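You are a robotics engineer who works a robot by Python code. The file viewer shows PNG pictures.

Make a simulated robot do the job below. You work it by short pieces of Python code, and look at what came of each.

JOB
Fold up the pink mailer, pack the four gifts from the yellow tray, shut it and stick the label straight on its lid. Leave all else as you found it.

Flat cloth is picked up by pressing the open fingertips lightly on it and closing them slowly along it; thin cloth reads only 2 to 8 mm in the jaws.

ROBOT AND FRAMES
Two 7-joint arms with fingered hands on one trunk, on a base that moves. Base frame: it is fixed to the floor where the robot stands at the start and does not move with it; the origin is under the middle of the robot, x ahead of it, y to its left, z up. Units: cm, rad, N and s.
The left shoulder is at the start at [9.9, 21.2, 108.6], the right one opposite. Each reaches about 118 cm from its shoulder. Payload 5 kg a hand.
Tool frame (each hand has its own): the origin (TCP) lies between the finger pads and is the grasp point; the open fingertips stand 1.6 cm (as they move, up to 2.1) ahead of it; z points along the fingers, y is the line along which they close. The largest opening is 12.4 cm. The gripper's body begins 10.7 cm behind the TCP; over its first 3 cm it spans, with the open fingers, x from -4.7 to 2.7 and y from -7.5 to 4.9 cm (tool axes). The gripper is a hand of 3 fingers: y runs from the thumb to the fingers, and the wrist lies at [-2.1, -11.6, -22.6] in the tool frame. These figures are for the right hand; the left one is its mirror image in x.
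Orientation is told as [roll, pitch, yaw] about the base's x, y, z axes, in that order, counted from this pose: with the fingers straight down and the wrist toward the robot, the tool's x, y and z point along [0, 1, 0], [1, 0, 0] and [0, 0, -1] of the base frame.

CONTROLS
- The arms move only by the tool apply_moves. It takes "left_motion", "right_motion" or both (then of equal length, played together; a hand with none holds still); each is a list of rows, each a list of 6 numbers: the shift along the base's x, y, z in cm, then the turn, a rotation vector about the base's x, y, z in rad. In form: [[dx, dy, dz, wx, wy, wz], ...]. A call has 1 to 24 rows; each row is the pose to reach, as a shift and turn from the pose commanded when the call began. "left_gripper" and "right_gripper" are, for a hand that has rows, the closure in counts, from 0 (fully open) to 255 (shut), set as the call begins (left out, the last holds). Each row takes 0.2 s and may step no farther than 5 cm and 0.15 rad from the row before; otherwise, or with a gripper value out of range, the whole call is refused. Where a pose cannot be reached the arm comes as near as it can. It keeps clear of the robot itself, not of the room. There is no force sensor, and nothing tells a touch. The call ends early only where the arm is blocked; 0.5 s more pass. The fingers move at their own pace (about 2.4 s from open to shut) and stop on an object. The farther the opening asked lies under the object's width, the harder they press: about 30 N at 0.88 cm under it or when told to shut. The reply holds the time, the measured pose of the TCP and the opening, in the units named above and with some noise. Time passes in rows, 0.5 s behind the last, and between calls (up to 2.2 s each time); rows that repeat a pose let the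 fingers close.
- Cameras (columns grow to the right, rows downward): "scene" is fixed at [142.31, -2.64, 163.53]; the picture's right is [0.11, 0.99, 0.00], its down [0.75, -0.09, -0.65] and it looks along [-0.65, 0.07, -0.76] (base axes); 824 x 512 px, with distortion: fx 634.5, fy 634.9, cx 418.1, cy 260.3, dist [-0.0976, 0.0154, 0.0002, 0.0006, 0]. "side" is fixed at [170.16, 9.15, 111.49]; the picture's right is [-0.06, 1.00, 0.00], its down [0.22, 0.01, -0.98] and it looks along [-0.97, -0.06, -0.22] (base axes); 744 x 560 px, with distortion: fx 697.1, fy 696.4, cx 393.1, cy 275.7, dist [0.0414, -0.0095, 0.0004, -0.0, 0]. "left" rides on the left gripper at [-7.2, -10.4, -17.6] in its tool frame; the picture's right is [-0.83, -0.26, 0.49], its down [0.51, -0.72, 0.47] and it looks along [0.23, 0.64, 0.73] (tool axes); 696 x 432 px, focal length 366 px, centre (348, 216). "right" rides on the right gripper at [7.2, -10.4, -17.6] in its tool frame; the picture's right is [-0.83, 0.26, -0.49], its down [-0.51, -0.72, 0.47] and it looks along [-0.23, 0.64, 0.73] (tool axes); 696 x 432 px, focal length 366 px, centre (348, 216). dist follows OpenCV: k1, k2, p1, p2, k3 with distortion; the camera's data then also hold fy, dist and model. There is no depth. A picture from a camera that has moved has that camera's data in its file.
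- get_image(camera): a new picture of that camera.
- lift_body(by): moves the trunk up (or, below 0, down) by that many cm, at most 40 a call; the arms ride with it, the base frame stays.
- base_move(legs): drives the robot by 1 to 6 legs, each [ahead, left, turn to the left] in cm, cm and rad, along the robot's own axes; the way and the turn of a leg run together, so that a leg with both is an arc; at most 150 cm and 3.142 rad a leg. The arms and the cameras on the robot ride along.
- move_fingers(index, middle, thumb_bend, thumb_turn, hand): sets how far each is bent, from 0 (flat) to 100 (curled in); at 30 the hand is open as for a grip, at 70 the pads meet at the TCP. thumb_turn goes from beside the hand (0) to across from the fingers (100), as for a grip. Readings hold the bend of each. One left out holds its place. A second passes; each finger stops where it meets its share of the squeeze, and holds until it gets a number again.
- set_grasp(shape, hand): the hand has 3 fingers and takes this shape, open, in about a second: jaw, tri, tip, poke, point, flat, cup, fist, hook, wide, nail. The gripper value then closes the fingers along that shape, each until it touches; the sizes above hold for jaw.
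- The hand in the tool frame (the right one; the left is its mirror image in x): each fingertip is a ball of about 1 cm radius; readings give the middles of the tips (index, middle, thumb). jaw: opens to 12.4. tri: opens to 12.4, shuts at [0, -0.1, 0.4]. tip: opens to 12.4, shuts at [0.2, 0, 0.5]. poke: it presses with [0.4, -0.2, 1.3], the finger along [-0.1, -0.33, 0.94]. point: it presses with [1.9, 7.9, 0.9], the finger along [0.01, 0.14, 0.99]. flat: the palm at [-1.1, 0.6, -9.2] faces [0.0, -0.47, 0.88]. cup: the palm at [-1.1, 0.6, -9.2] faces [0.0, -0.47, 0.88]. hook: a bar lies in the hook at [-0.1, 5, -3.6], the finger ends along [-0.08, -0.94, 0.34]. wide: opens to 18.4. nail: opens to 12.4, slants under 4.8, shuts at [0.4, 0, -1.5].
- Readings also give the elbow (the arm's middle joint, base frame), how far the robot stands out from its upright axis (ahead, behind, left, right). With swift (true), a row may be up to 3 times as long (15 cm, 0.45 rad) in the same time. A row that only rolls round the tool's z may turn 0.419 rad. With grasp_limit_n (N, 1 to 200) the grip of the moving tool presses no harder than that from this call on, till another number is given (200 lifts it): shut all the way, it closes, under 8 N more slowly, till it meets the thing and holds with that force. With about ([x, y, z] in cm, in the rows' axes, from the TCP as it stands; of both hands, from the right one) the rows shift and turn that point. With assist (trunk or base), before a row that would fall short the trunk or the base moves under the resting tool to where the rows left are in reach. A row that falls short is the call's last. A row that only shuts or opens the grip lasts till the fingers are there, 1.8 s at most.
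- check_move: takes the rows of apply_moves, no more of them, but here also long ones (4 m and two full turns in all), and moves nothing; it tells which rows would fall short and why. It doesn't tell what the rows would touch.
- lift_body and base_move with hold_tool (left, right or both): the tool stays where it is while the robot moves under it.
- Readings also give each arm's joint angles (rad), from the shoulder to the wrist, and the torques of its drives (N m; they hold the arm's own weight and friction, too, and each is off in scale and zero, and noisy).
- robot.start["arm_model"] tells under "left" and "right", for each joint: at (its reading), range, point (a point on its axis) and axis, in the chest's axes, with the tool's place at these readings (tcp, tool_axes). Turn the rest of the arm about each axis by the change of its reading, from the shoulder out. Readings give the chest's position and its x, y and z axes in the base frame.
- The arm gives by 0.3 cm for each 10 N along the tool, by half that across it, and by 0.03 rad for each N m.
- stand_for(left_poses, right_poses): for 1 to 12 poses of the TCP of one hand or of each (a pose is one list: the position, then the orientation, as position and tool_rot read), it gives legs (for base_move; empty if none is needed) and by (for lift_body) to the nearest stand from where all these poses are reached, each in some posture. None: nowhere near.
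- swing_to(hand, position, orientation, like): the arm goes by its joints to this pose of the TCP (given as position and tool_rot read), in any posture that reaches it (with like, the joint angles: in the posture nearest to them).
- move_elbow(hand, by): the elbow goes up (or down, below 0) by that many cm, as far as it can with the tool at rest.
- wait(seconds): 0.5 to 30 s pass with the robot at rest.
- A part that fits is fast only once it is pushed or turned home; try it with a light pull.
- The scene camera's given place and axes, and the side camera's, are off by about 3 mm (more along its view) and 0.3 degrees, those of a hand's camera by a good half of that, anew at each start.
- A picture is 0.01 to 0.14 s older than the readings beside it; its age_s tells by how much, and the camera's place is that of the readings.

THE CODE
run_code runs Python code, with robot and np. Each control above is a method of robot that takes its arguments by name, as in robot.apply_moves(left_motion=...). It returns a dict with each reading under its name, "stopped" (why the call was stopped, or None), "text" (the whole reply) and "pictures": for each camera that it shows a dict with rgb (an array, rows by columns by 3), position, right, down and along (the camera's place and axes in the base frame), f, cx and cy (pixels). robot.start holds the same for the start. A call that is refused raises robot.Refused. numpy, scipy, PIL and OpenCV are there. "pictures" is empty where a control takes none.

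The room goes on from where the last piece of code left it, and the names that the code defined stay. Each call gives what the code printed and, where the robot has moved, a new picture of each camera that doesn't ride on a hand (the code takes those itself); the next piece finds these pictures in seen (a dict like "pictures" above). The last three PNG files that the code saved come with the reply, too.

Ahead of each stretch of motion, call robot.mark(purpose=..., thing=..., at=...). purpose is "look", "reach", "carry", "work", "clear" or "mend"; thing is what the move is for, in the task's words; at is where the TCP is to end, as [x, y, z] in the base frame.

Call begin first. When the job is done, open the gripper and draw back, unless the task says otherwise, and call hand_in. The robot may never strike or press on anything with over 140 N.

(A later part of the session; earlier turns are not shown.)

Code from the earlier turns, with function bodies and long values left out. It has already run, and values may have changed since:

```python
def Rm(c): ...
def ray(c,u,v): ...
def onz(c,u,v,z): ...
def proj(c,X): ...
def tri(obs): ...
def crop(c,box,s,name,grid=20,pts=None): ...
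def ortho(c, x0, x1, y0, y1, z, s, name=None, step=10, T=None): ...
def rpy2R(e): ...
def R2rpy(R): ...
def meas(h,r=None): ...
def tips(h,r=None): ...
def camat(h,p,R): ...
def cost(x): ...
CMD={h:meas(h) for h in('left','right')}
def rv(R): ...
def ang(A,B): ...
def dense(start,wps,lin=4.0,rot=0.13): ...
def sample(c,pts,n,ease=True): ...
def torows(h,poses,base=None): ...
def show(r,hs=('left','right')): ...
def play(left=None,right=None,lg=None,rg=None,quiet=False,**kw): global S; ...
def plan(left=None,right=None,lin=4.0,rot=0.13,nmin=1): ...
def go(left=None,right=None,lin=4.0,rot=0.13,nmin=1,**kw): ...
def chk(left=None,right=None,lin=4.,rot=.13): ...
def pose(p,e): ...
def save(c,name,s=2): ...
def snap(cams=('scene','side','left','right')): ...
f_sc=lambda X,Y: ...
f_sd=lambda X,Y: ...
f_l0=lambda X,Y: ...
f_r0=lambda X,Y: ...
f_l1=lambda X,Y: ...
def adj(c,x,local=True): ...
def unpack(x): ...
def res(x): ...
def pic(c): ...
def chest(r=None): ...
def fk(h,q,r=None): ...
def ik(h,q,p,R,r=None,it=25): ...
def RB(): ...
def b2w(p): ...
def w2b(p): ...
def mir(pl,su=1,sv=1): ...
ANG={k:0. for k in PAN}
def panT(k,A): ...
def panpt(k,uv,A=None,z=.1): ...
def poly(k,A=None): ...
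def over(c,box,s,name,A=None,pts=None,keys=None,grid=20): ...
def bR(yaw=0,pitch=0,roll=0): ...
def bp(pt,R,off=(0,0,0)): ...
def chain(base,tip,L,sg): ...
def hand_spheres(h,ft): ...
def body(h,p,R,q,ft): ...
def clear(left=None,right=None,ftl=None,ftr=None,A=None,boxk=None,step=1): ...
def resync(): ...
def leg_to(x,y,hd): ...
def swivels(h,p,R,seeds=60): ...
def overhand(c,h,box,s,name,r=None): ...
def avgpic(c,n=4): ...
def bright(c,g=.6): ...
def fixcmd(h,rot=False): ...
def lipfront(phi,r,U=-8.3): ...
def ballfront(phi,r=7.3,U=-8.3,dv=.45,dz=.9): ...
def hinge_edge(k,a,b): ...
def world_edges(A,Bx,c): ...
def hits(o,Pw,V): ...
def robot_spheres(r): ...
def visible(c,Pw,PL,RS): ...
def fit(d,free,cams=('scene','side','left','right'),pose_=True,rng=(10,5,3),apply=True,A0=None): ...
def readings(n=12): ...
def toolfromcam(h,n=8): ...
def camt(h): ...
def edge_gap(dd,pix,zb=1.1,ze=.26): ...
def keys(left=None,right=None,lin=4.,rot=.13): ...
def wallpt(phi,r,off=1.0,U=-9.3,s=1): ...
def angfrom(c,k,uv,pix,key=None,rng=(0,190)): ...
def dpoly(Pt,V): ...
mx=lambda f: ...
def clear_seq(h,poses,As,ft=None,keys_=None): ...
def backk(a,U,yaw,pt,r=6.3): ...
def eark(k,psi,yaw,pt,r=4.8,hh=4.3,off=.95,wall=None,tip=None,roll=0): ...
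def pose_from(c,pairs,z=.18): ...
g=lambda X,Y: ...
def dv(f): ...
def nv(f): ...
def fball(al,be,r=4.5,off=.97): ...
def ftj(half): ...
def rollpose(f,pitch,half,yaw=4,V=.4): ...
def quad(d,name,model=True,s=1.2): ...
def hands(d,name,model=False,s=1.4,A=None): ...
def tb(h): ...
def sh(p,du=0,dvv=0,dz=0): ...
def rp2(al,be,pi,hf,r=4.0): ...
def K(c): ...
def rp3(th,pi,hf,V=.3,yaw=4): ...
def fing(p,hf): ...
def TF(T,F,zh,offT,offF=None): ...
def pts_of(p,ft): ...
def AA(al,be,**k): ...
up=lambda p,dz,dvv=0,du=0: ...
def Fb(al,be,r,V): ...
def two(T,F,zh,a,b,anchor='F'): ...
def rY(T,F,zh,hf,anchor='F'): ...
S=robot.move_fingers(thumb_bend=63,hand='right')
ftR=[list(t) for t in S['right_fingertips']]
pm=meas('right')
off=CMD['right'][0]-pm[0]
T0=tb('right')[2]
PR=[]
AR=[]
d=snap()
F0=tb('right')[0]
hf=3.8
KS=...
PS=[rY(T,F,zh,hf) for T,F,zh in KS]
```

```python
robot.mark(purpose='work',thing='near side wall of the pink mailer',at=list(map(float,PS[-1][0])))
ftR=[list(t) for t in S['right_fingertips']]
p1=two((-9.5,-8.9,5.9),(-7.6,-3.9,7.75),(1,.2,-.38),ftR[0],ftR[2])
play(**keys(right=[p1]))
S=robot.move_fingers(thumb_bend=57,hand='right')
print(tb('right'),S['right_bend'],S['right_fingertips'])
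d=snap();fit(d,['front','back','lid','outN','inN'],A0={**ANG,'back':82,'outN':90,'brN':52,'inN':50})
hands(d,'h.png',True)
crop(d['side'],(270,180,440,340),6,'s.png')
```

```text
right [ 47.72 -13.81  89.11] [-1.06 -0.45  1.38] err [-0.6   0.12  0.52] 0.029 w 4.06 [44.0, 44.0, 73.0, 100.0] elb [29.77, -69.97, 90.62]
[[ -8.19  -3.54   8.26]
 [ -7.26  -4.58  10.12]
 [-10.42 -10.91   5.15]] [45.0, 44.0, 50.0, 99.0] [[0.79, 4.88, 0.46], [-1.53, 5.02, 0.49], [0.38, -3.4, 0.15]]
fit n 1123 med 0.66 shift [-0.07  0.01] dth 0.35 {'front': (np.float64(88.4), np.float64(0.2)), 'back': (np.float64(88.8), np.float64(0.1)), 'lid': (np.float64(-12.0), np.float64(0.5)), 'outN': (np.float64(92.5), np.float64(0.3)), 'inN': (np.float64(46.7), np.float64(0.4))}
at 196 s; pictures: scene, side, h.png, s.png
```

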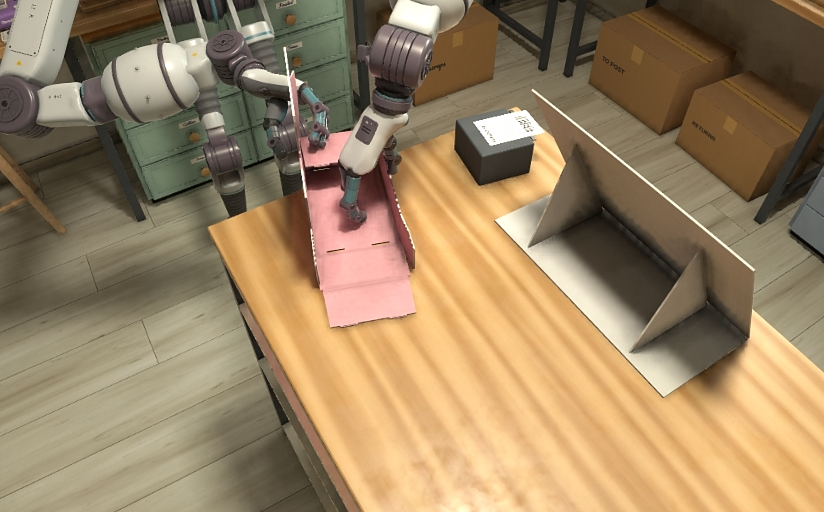

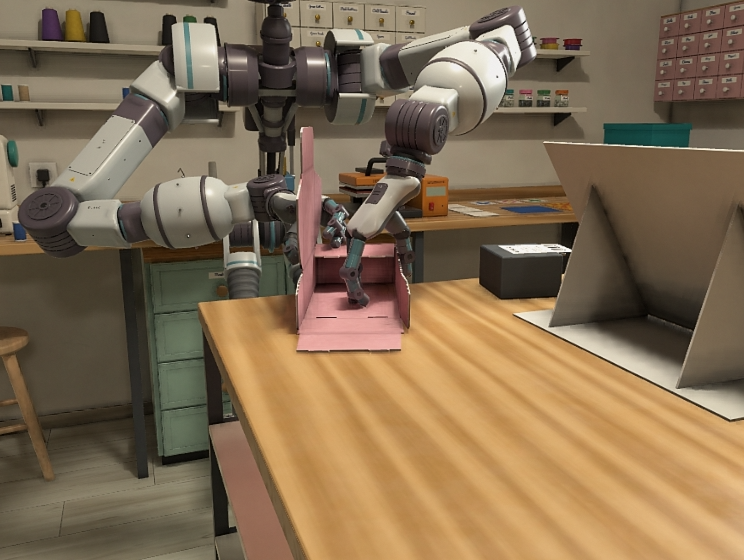

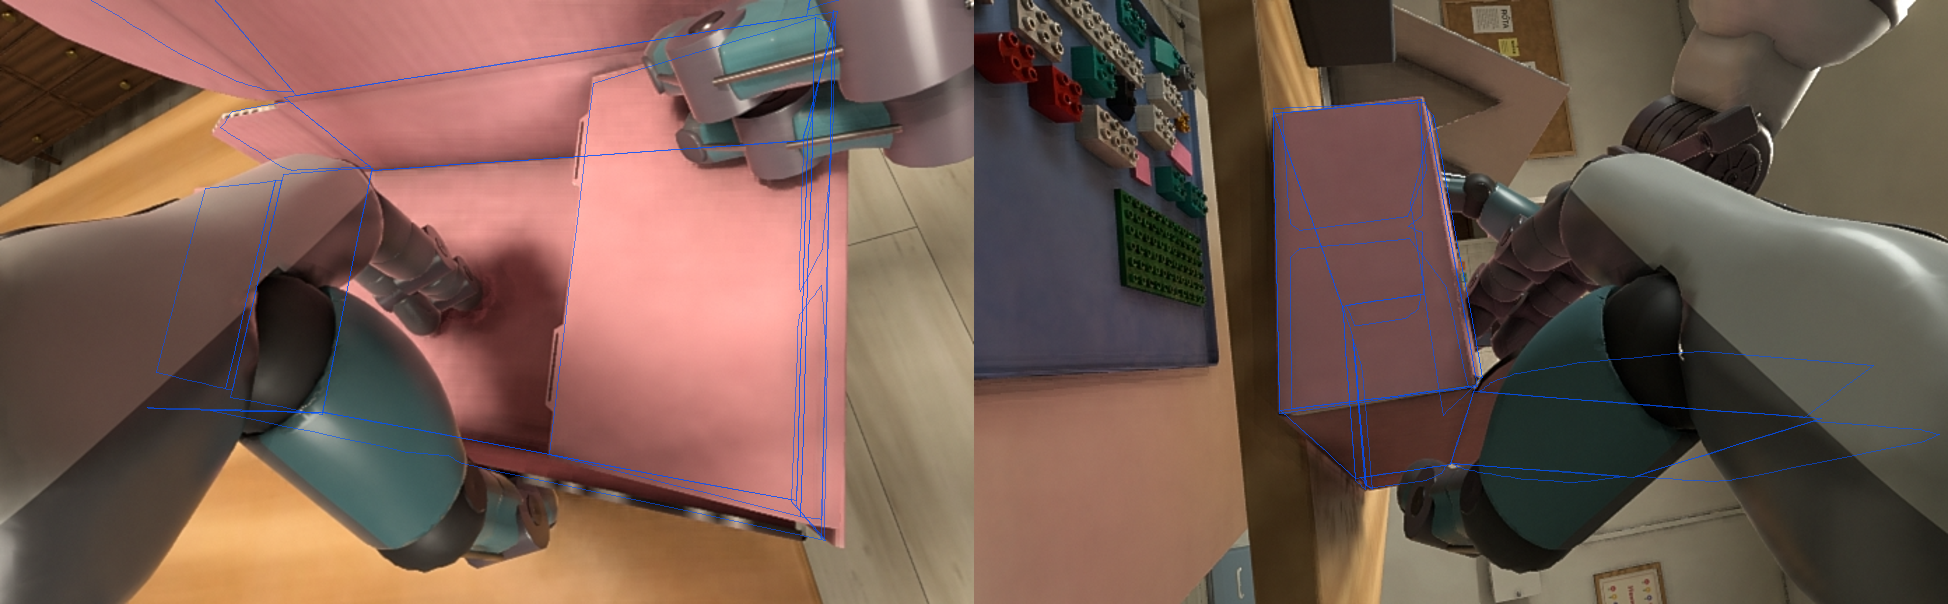

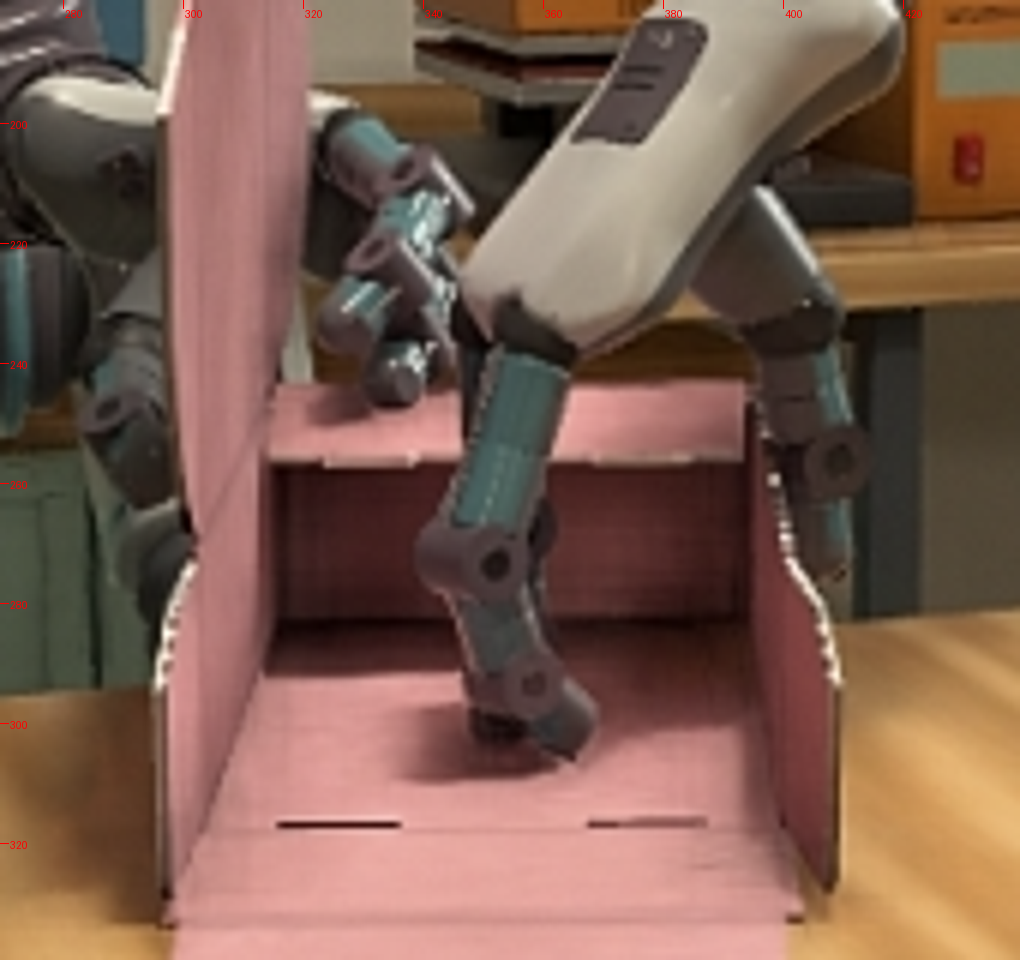

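```python
ANG['lid']=0;ANG['outN']=90.5;ANG['inN']=49
ftR=[list(t) for t in S['right_fingertips']]
F0=tb('right')[0];print(F0,pts_of(CMD['right'],ftR))
KS=[((-12.4,-9.4,4.4),(-7.5,F0[1]-.1,7.72),(1,.0,-.5)),
    ((-13.7,-7.0,3.4),(-7.5,F0[1]+.1,7.68),(1,-.1,-.75)),
    ((-14.0,-4.9,2.7),(-7.5,F0[1]+.35,7.65),(1,-.22,-1)),
    ((-14.0,-3.3,2.5),(-7.5,F0[1]+.55,7.65),(1,-.3,-1.1))]
PS=[two(T,F,zh,ftR[0],ftR[2]) for T,F,zh in KS]
for p in PS: print(pts_of(p,ftR).tolist(), (RB().T@p[1]).round(2).T.tolist())
clear_seq('right',PS,[AA(90,103,back=90) for b in PS],ftR)
clear(**keys(right=PS),ftr=ftR);chk(right=PS)
```

```text
[-8.14 -3.5   8.26] [[ -7.64  -3.9    7.69]
 [ -6.7   -4.92   9.54]
 [-10.03 -11.26   4.7 ]]
[[-7.5, -3.6, 7.72], [-6.69, -5.13, 9.27], [-12.41, -9.41, 4.4]] [[-0.31, 0.7, -0.65], [0.58, 0.68, 0.46], [0.76, -0.23, -0.61]]
[[-7.5, -3.4, 7.68], [-6.94, -5.44, 8.64], [-13.66, -6.98, 3.43]] [[-0.19, 0.9, -0.39], [0.73, 0.39, 0.56], [0.66, -0.18, -0.73]]
[[-7.5, -3.15, 7.65], [-7.33, -5.39, 8.26], [-13.95, -4.89, 2.74]] [[-0.02, 0.97, -0.24], [0.76, 0.17, 0.63], [0.65, -0.17, -0.74]]
[[-7.5, -2.95, 7.65], [-7.68, -5.23, 8.07], [-14.0, -3.3, 2.5]] [[0.13, 0.98, -0.15], [0.75, 0.0, 0.66], [0.64, -0.2, -0.74]]
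{'front': 86, 'back': 90, 'lid': 0, 'efN': 90, 'ebN': 90, 'outN': 90, 'brN': 51.5, 'inN': 51.5} [ 1.   0.5 -1.1  2.2 -0.6 -1.5  0.5]  {'back': '1.3 thumb44', 'lid': '1.3 middle29', 'ebN': '1.3 thumb44', 'outN': '1.0 thumb44', 'brN': '1.3 index7', 'inN': '-0.4 index14', 'dustN': '0.5 palm46'}
{'front': 86, 'back': 90, 'lid': 0, 'efN': 90, 'ebN': 90, 'outN': 90, 'brN': 51.5, 'inN': 51.5} [ 1.   0.4 -1.   2.2 -0.6 -1.6  0.7]  {'back': '1.3 middle29', 'lid': '1.0 middle29', 'ebN': '1.3 thumb44', 'outN': '1.1 thumb44', 'inN': '-0.5 index14', 'dustN': '0.4 palm46'}
{'front': 86, 'back': 90, 'lid': 0, 'efN': 90, 'ebN': 90, 'outN': 90, 'brN': 51.5, 'inN': 51.5} [ 0.9  0.3 -1.   2.1 -0.8 -1.6  0.9]  {'back': '1.2 middle29', 'lid': '1.0 middle29', 'outN': '1.4 thumb44', 'inN': '-0.5 index14', 'dustN': '1.3 palm45'}
{'front': 86, 'back': 90, 'lid': 0, 'efN': 90, 'ebN': 90, 'outN': 90, 'brN': 51.5, 'inN': 51.5} [ 0.9  0.2 -1.   2.  -0.9 -1.7  1. ]  {'back': '1.2 middle29', 'lid': '1.2 middle29', 'outN': '1.4 thumb44', 'inN': '-0.5 index14'}
right q [ 0.9   0.18 -1.03  2.02 -0.92 -1.71  0.97] elbow [ 19.5  -50.    79.42]
{'r:table': (5.7, 'thumb', 9), 'L-R': (8.1, 'palm', 'middle', 2)}
9 rows: every row is in reach
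right fingertips at the last pose, as now bent (base frame): [[49.3, -8.1, 89.7], [49.3, -10.5, 90.2], [42.8, -9.0, 84.6]]
at 196 s; pictures: scene, side
```

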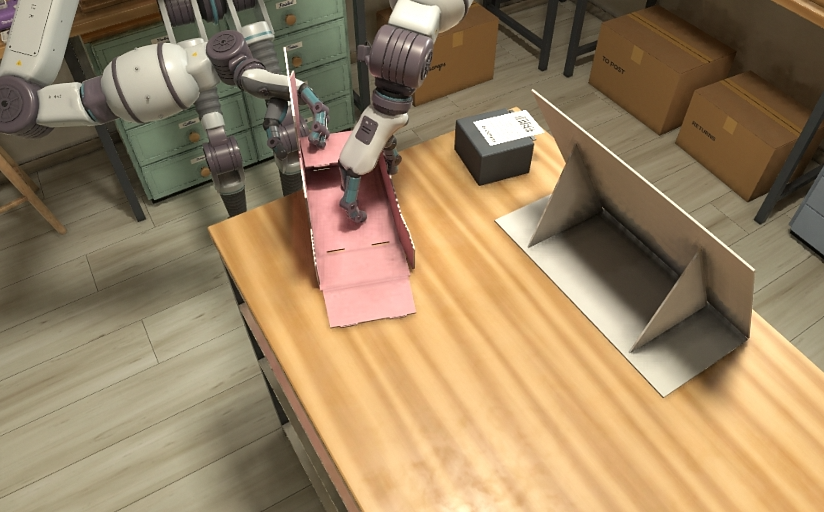

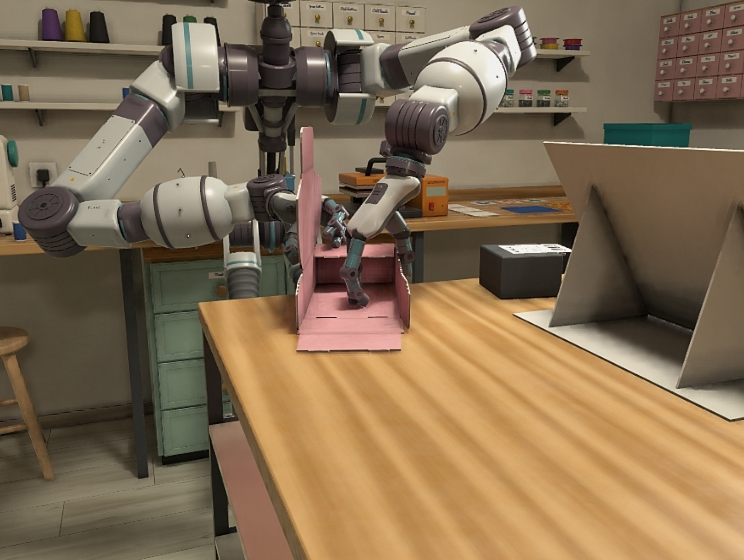

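```python
play(**keys(right=PS,rot=.13))
print(tb('right'),S['right_bend'],S['right_fingertips'],tb('left'))
d=snap();fit(d,['front','back','outN','inN'])
hands(d,'h.png',True)
crop(d['side'],(270,180,440,340),6,'s.png')
```

```text
right [45.14 -9.19 87.13] [-0.19 -0.72  0.09] err [-0.26  0.14  0.13] 0.008 w 6.91 [44.0, 44.0, 51.0, 99.0] elb [19.65, -49.79, 79.36]
[[ -7.61  -2.73   7.92]
 [ -8.13  -5.15   8.09]
 [-14.2   -3.3    2.66]] [44.0, 44.0, 51.0, 99.0] [[0.86, 5.07, 0.46], [-1.6, 4.8, 0.46], [0.21, -3.35, 0.18]] [[ 2.99  0.29  1.05]
 [ 5.26  1.49  1.23]
 [-2.44  8.52  4.59]]
fit n 1067 med 0.75 shift [ 0.39 -0.05] dth 0.27 {'front': (np.float64(87.2), np.float64(0.2)), 'back': (np.float64(87.1), np.float64(0.1)), 'outN': (np.float64(87.5), np.float64(0.2)), 'inN': (np.float64(47.2), np.float64(0.4))}
at 198 s; pictures: scene, side, h.png, s.png
```

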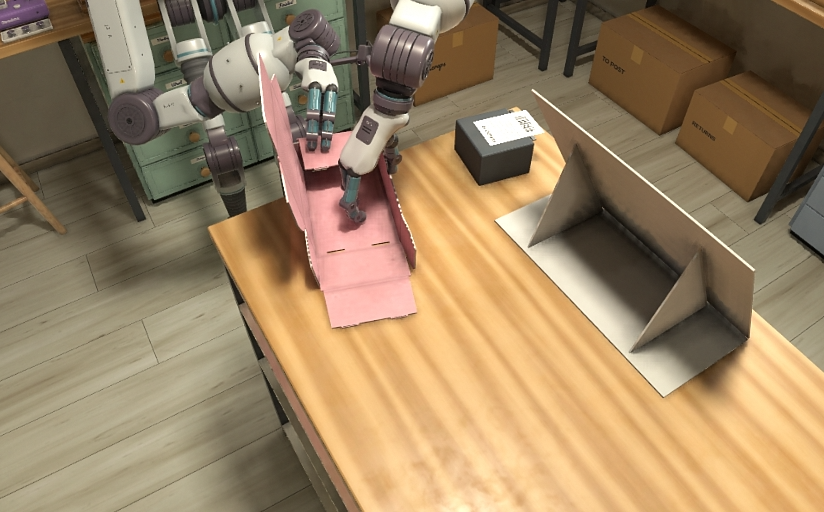

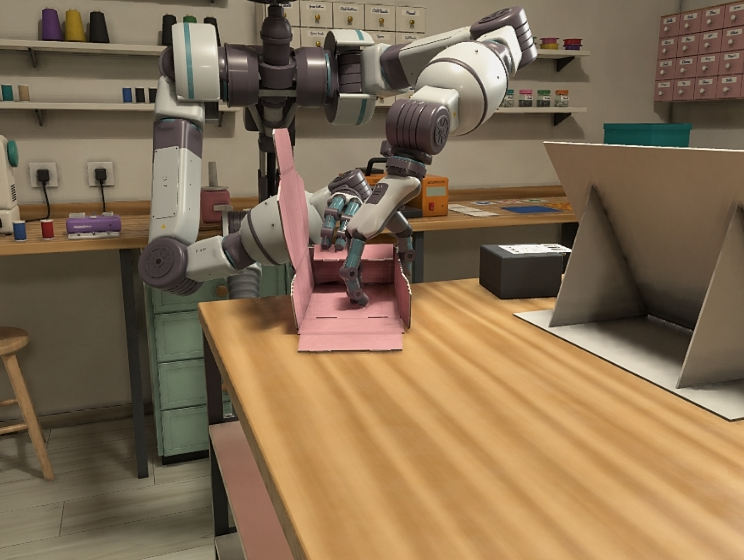

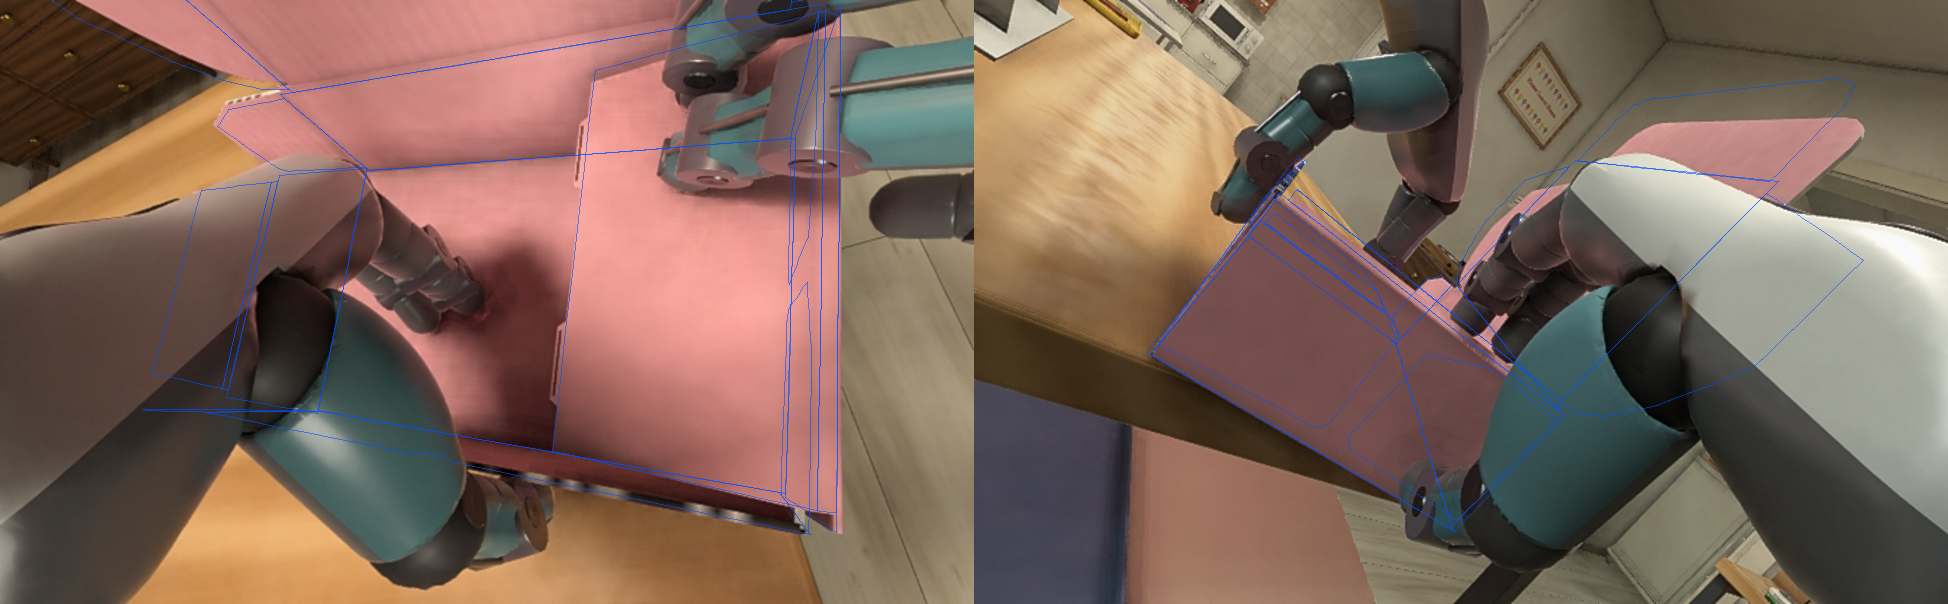

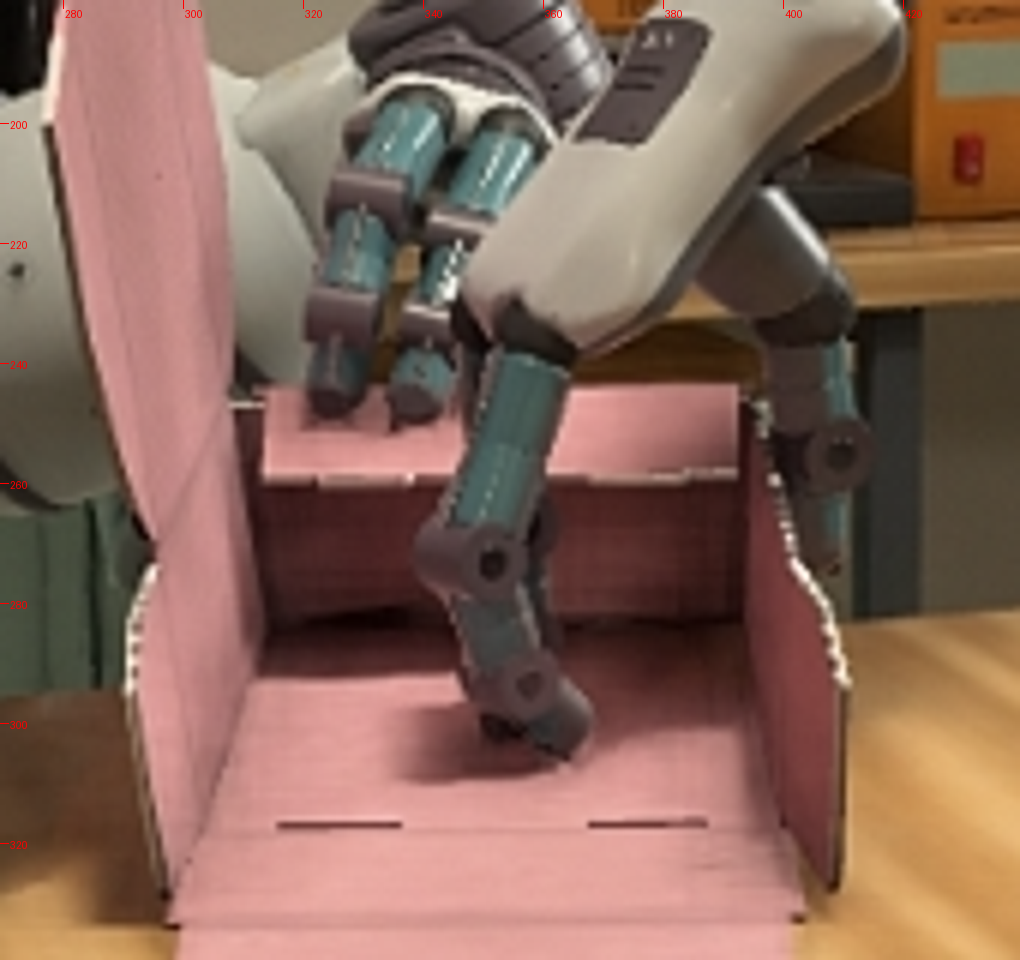

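```python
fit(d,['front','back','lid','outN','inN'],A0={**ANG,'back':80,'outN':89,'inN':52,'lid':0})
print(tb('right'))
hands(d,'h.png',True)
```

```text
fit n 1248 med 0.51 shift [0.11 0.  ] dth 0.02 {'front': (np.float64(87.3), np.float64(0.2)), 'back': (np.float64(82.9), np.float64(0.1)), 'lid': (np.float64(-1.1), np.float64(0.2)), 'outN': (np.float64(86.7), np.float64(0.2)), 'inN': (np.float64(48.1), np.float64(0.4))}
[[ -8.12  -2.64   7.92]
 [ -8.66  -5.05   8.09]
 [-14.72  -3.17   2.66]]
at 198 s; pictures: h.png
```

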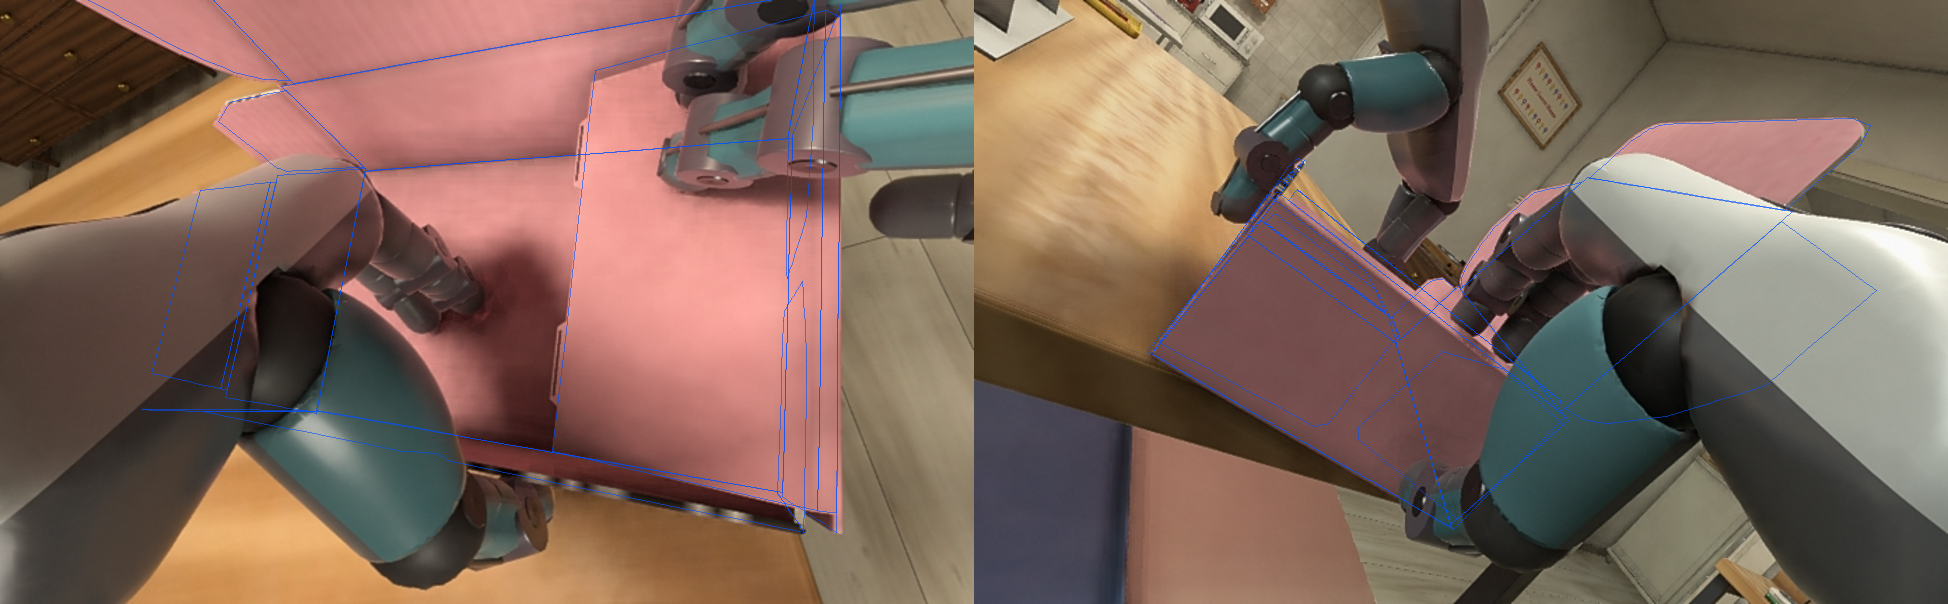

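```python
TC=(0,-1.1,.4)
def pinchR(pi,T,lean=.15,yaw=0):
    y=np.array([np.cos(np.radians(pi)),np.sin(np.radians(yaw)),-np.sin(np.radians(pi))]);z=np.array([-np.sin(np.radians(pi)),-lean,-np.cos(np.radians(pi))])
    y/=np.linalg.norm(y);z-=y*(z@y);z/=np.linalg.norm(z);return bp(T,RB()@np.c_[np.cross(y,z),y,z],TC)
print(pts_of(CMD['right'],[TC]))
PP=[pinchR(-40,(-12.75,-3.5,3.95),.19),pinchR(-38,(-12.65,-3.5,4.0),.18),pinchR(-35,(-12.6,-3.5,4.05),.17),pinchR(-31,(-12.6,-3.5,4.1),.16)]+[pinchR(pi,(-12.6,-3.5,4.1),.15) for pi in(-26,-21,-16,-11,-6,-1)]
clear_seq('right',PP[-1:],[AA(90,178,back=83)],ftj(1.4));clear(right=PP,ftr=ftj(3));
robot.mark(purpose='work',thing='near side wall of the pink mailer',at=list(map(float,PP[-1][0])))
play(right=PP,rg=255,grasp_limit_n=12)
print(tb('right'),S['right_bend'],S['right_fingertips'],tb('left'))
d=snap()
hands(d,'h.png',False)
crop(d['side'],(270,180,440,340),6,'s.png')
```

```text
[[-12.67  -3.61   3.89]]
{'front': 86, 'back': 83, 'lid': 0, 'efN': 90, 'ebN': 90, 'outN': 90, 'brN': 89.0, 'inN': 89.0} [ 1.  -0.  -0.6  2.  -0.3 -2.   0.6]  {'ebN': '0.2 middle29', 'outN': '0.4 middle29', 'brN': '1.0 index7', 'inN': '-0.3 index14'}
right q [ 0.98 -0.   -0.66  1.97 -0.33 -2.    0.66] elbow [ 20.97 -41.19  81.35]
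{'r:table': (3.0, 'index', 9), 'L-R': (6.3, 'cam', 'palm', 9)}
right [45.8  -8.91 86.65] [-0.14 -0.02  0.1 ] err [-0.18  0.27  0.04] 0.007 w 6.11 [46.0, 46.0, 57.0, 100.0] elb [21.05, -40.94, 81.17]
[[ -6.9   -2.36   4.03]
 [ -6.9   -4.73   4.4 ]
 [-14.52  -3.22   4.16]] [46.0, 46.0, 57.0, 100.0] [[0.85, 4.75, 0.5], [-1.55, 4.75, 0.47], [-0.01, -2.87, 0.34]] [[ 2.27  0.54  1.02]
 [ 4.77  1.39  1.33]
 [-2.75  8.45  4.65]]
at 201 s; pictures: scene, side, h.png, s.png
```

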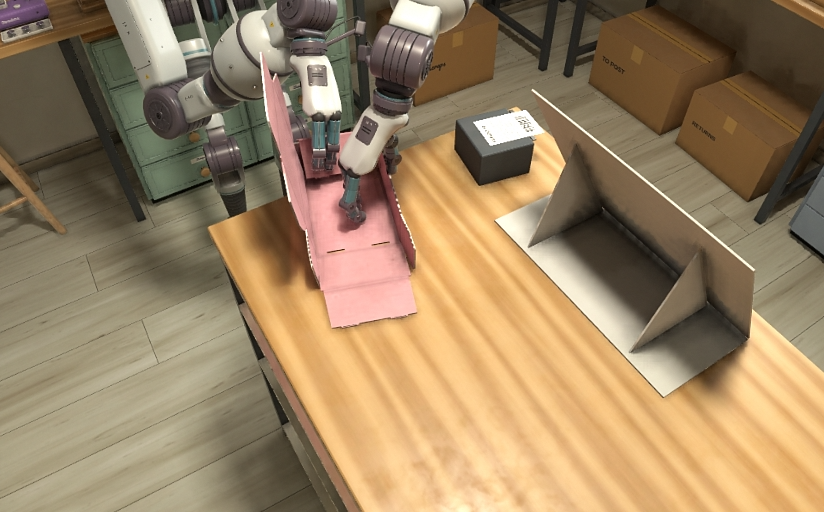

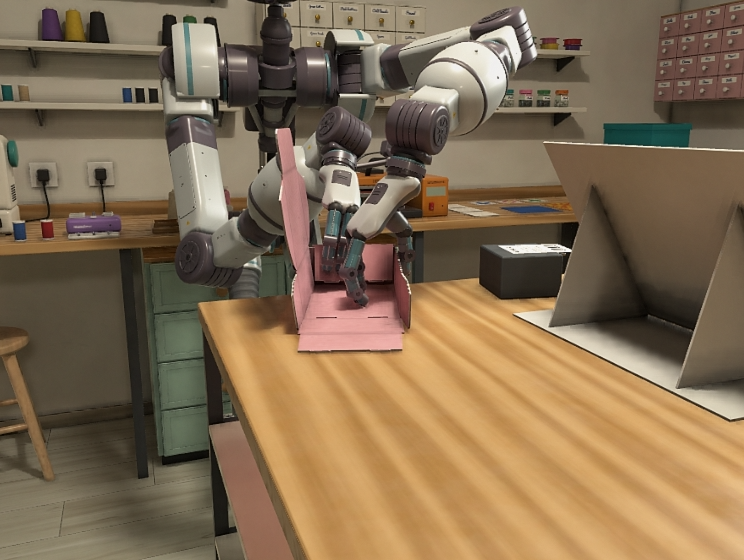

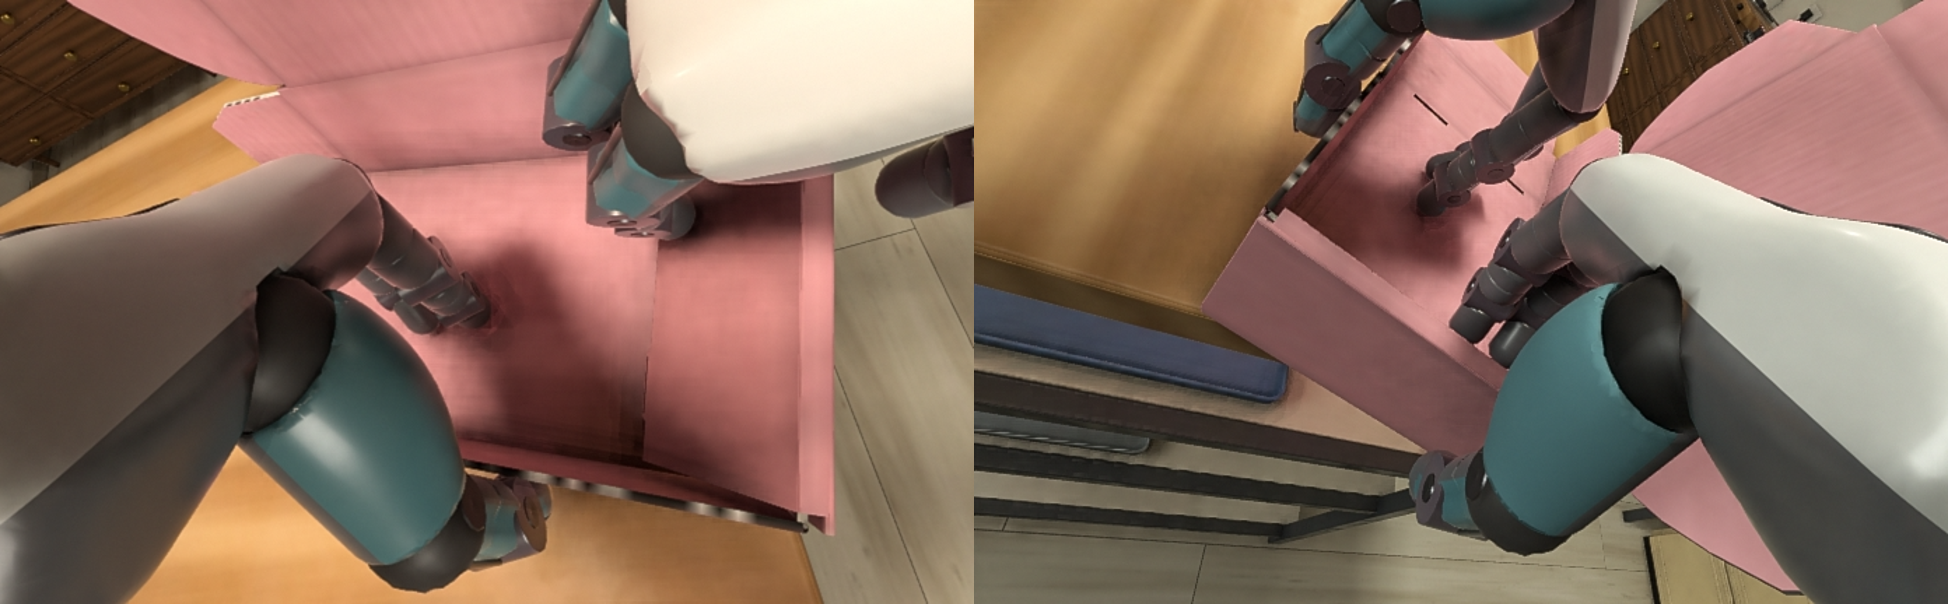

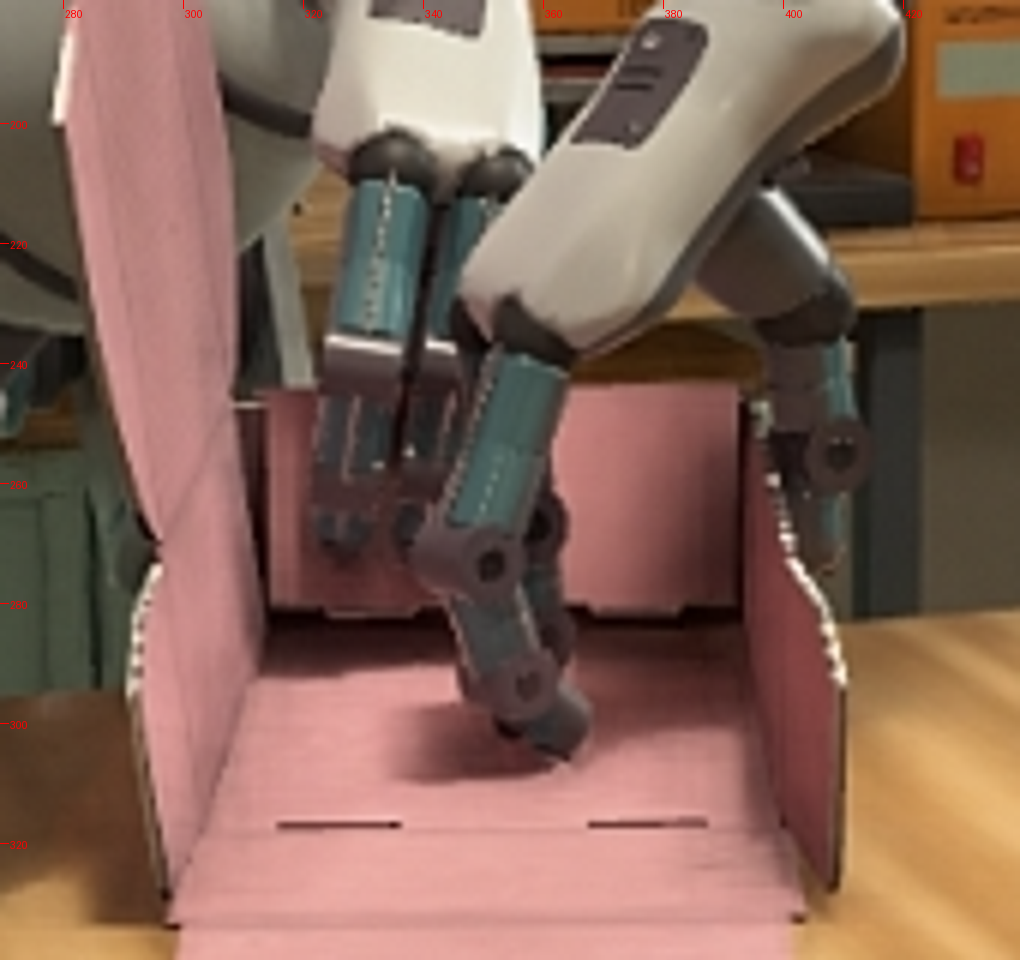

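```python
S=robot.move_fingers(thumb_bend=69,hand='right');print(tb('right'),S['right_bend'],S['right_fingertips'])
S=robot.move_fingers(index=70,middle=70,hand='right');print(tb('right'),S['right_bend'],S['right_fingertips'],tb('left'))
d=snap();print(d['S']['right_fingertips'] if 'right_fingertips' in d['S'] else '')
hands(d,'h.png',False)
crop(d['side'],(270,180,440,340),6,'s.png')
```

```text
[[ -7.44  -2.6    3.93]
 [ -7.58  -4.94   4.39]
 [-12.54  -3.3    4.16]] [50.0, 51.0, 69.0, 100.0] [[0.83, 4.12, 0.49], [-1.55, 3.99, 0.38], [0.1, -0.98, 0.28]]
[[ -8.    -2.53   3.84]
 [ -8.1   -5.19   4.04]
 [-12.58  -3.48   4.36]] [52.0, 53.0, 66.0, 100.0] [[0.88, 3.55, 0.62], [-1.78, 3.44, 0.82], [-0.12, -1.03, 0.16]] [[ 2.21  0.81  1.1 ]
 [ 4.72  1.42  1.28]
 [-2.74  8.46  4.7 ]]
[[0.88, 3.55, 0.62], [-1.78, 3.44, 0.82], [-0.12, -1.03, 0.16]]
at 205 s; pictures: scene, side, h.png, s.png
```

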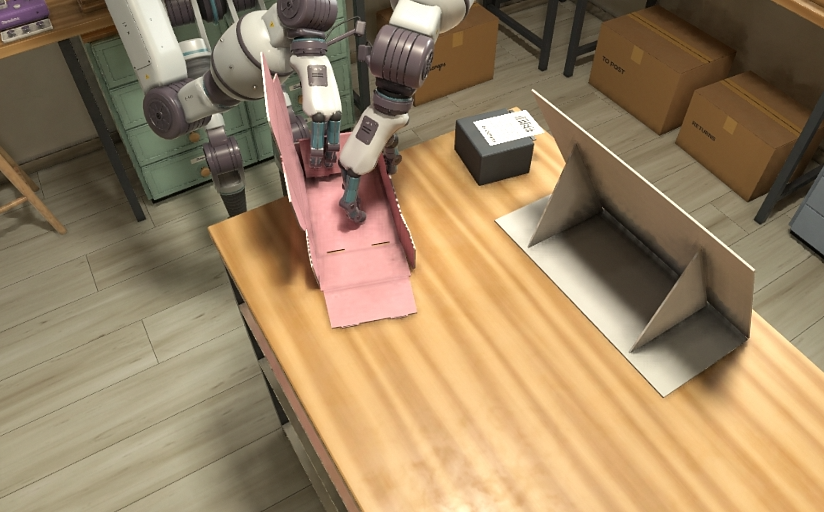

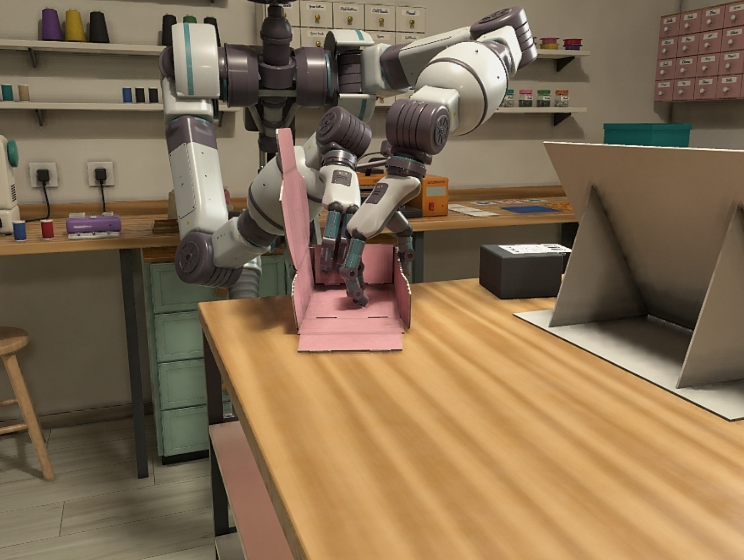

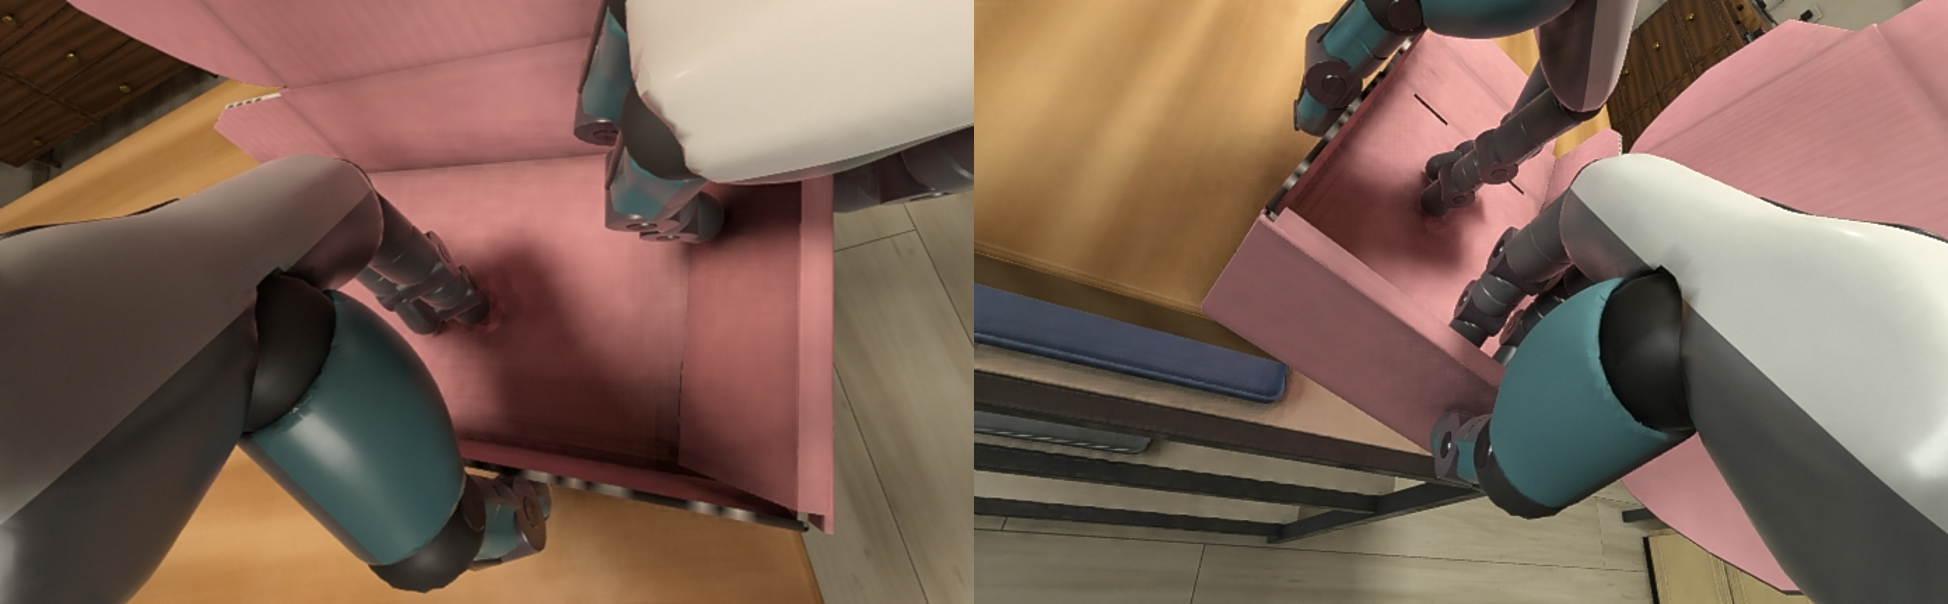

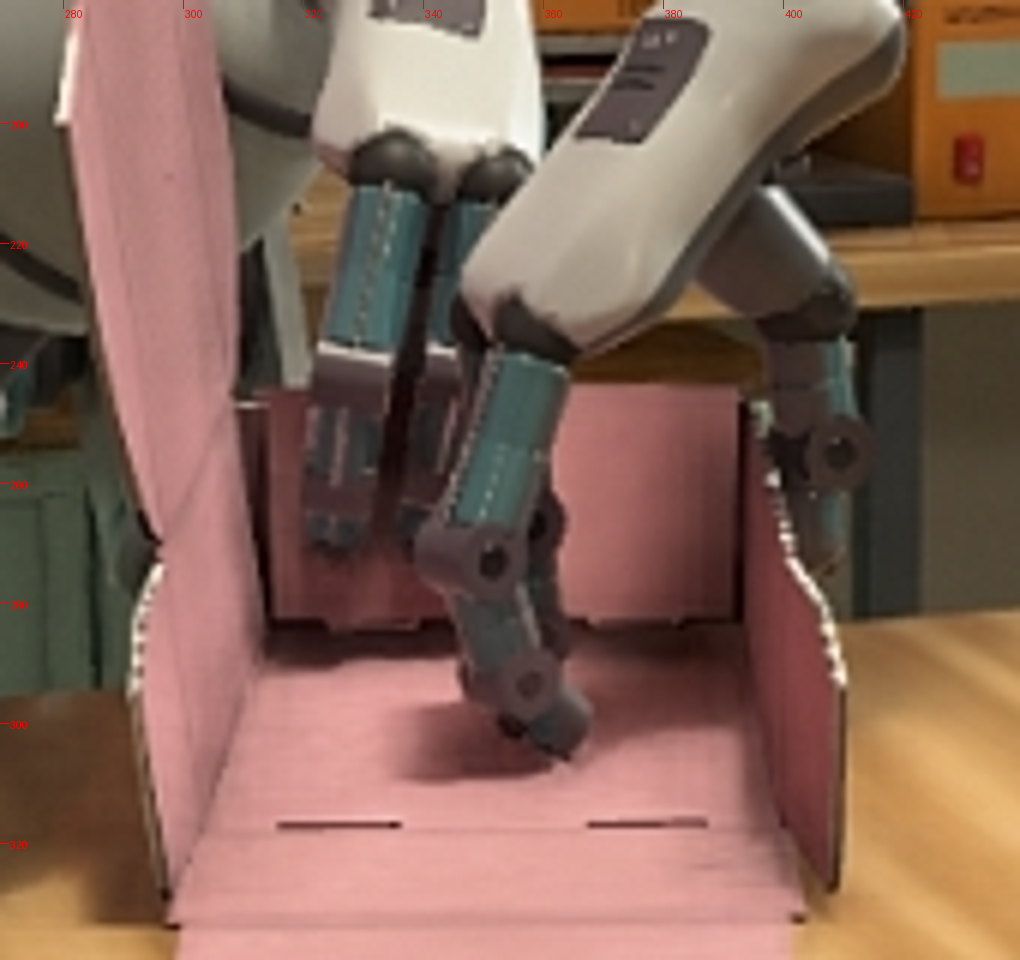

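```python
PP=[pinchR(pi,(-12.6,-3.5,z),.15) for pi,z in((1,4.0),(3,3.9),(5,3.8),(7,3.7),(8,3.6),(8,3.6))]
clear(right=PP,ftr=ftj(2.5),boxk=['lid','dustN'])
play(right=PP,rg=255,grasp_limit_n=200)
print(tb('right'),S['right_bend'],S['right_fingertips'],tb('left'))
d=snap();print(d['S']['right_fingertips'])
hands(d,'h.png',False)
crop(d['side'],(270,180,440,340),6,'s.png')
```

```text
right q [ 0.91 -0.21 -0.44  1.9  -0.47 -2.    0.4 ] elbow [ 15.01 -33.56  81.01]
{'r:table': (2.0, 'index', 4), 'r:lid': (2.6, 'middle', 0), 'r:dustN': (3.5, 'palm', 5), 'L-R': (5.2, 'palm', 'index', 5)}
right [45.72 -9.12 86.25] [-0.14  0.14  0.1 ] err [-0.31  0.06  0.31] 0.006 w 2.04 [63.0, 63.0, 75.0, 100.0] elb [15.81, -34.09, 80.83]
[[ -9.68  -2.45   3.33]
 [ -9.7   -4.99   3.65]
 [-12.41  -3.37   4.17]] [63.0, 63.0, 75.0, 100.0] [[0.97, 2.17, 0.39], [-1.59, 2.11, 0.44], [-0.01, -0.65, 0.07]] [[ 2.3   0.94  1.06]
 [ 4.81  1.54  1.23]
 [-2.59  8.55  4.61]]
[[0.97, 2.17, 0.39], [-1.59, 2.11, 0.44], [-0.01, -0.65, 0.07]]
at 207 s; pictures: scene, side, h.png, s.png
```

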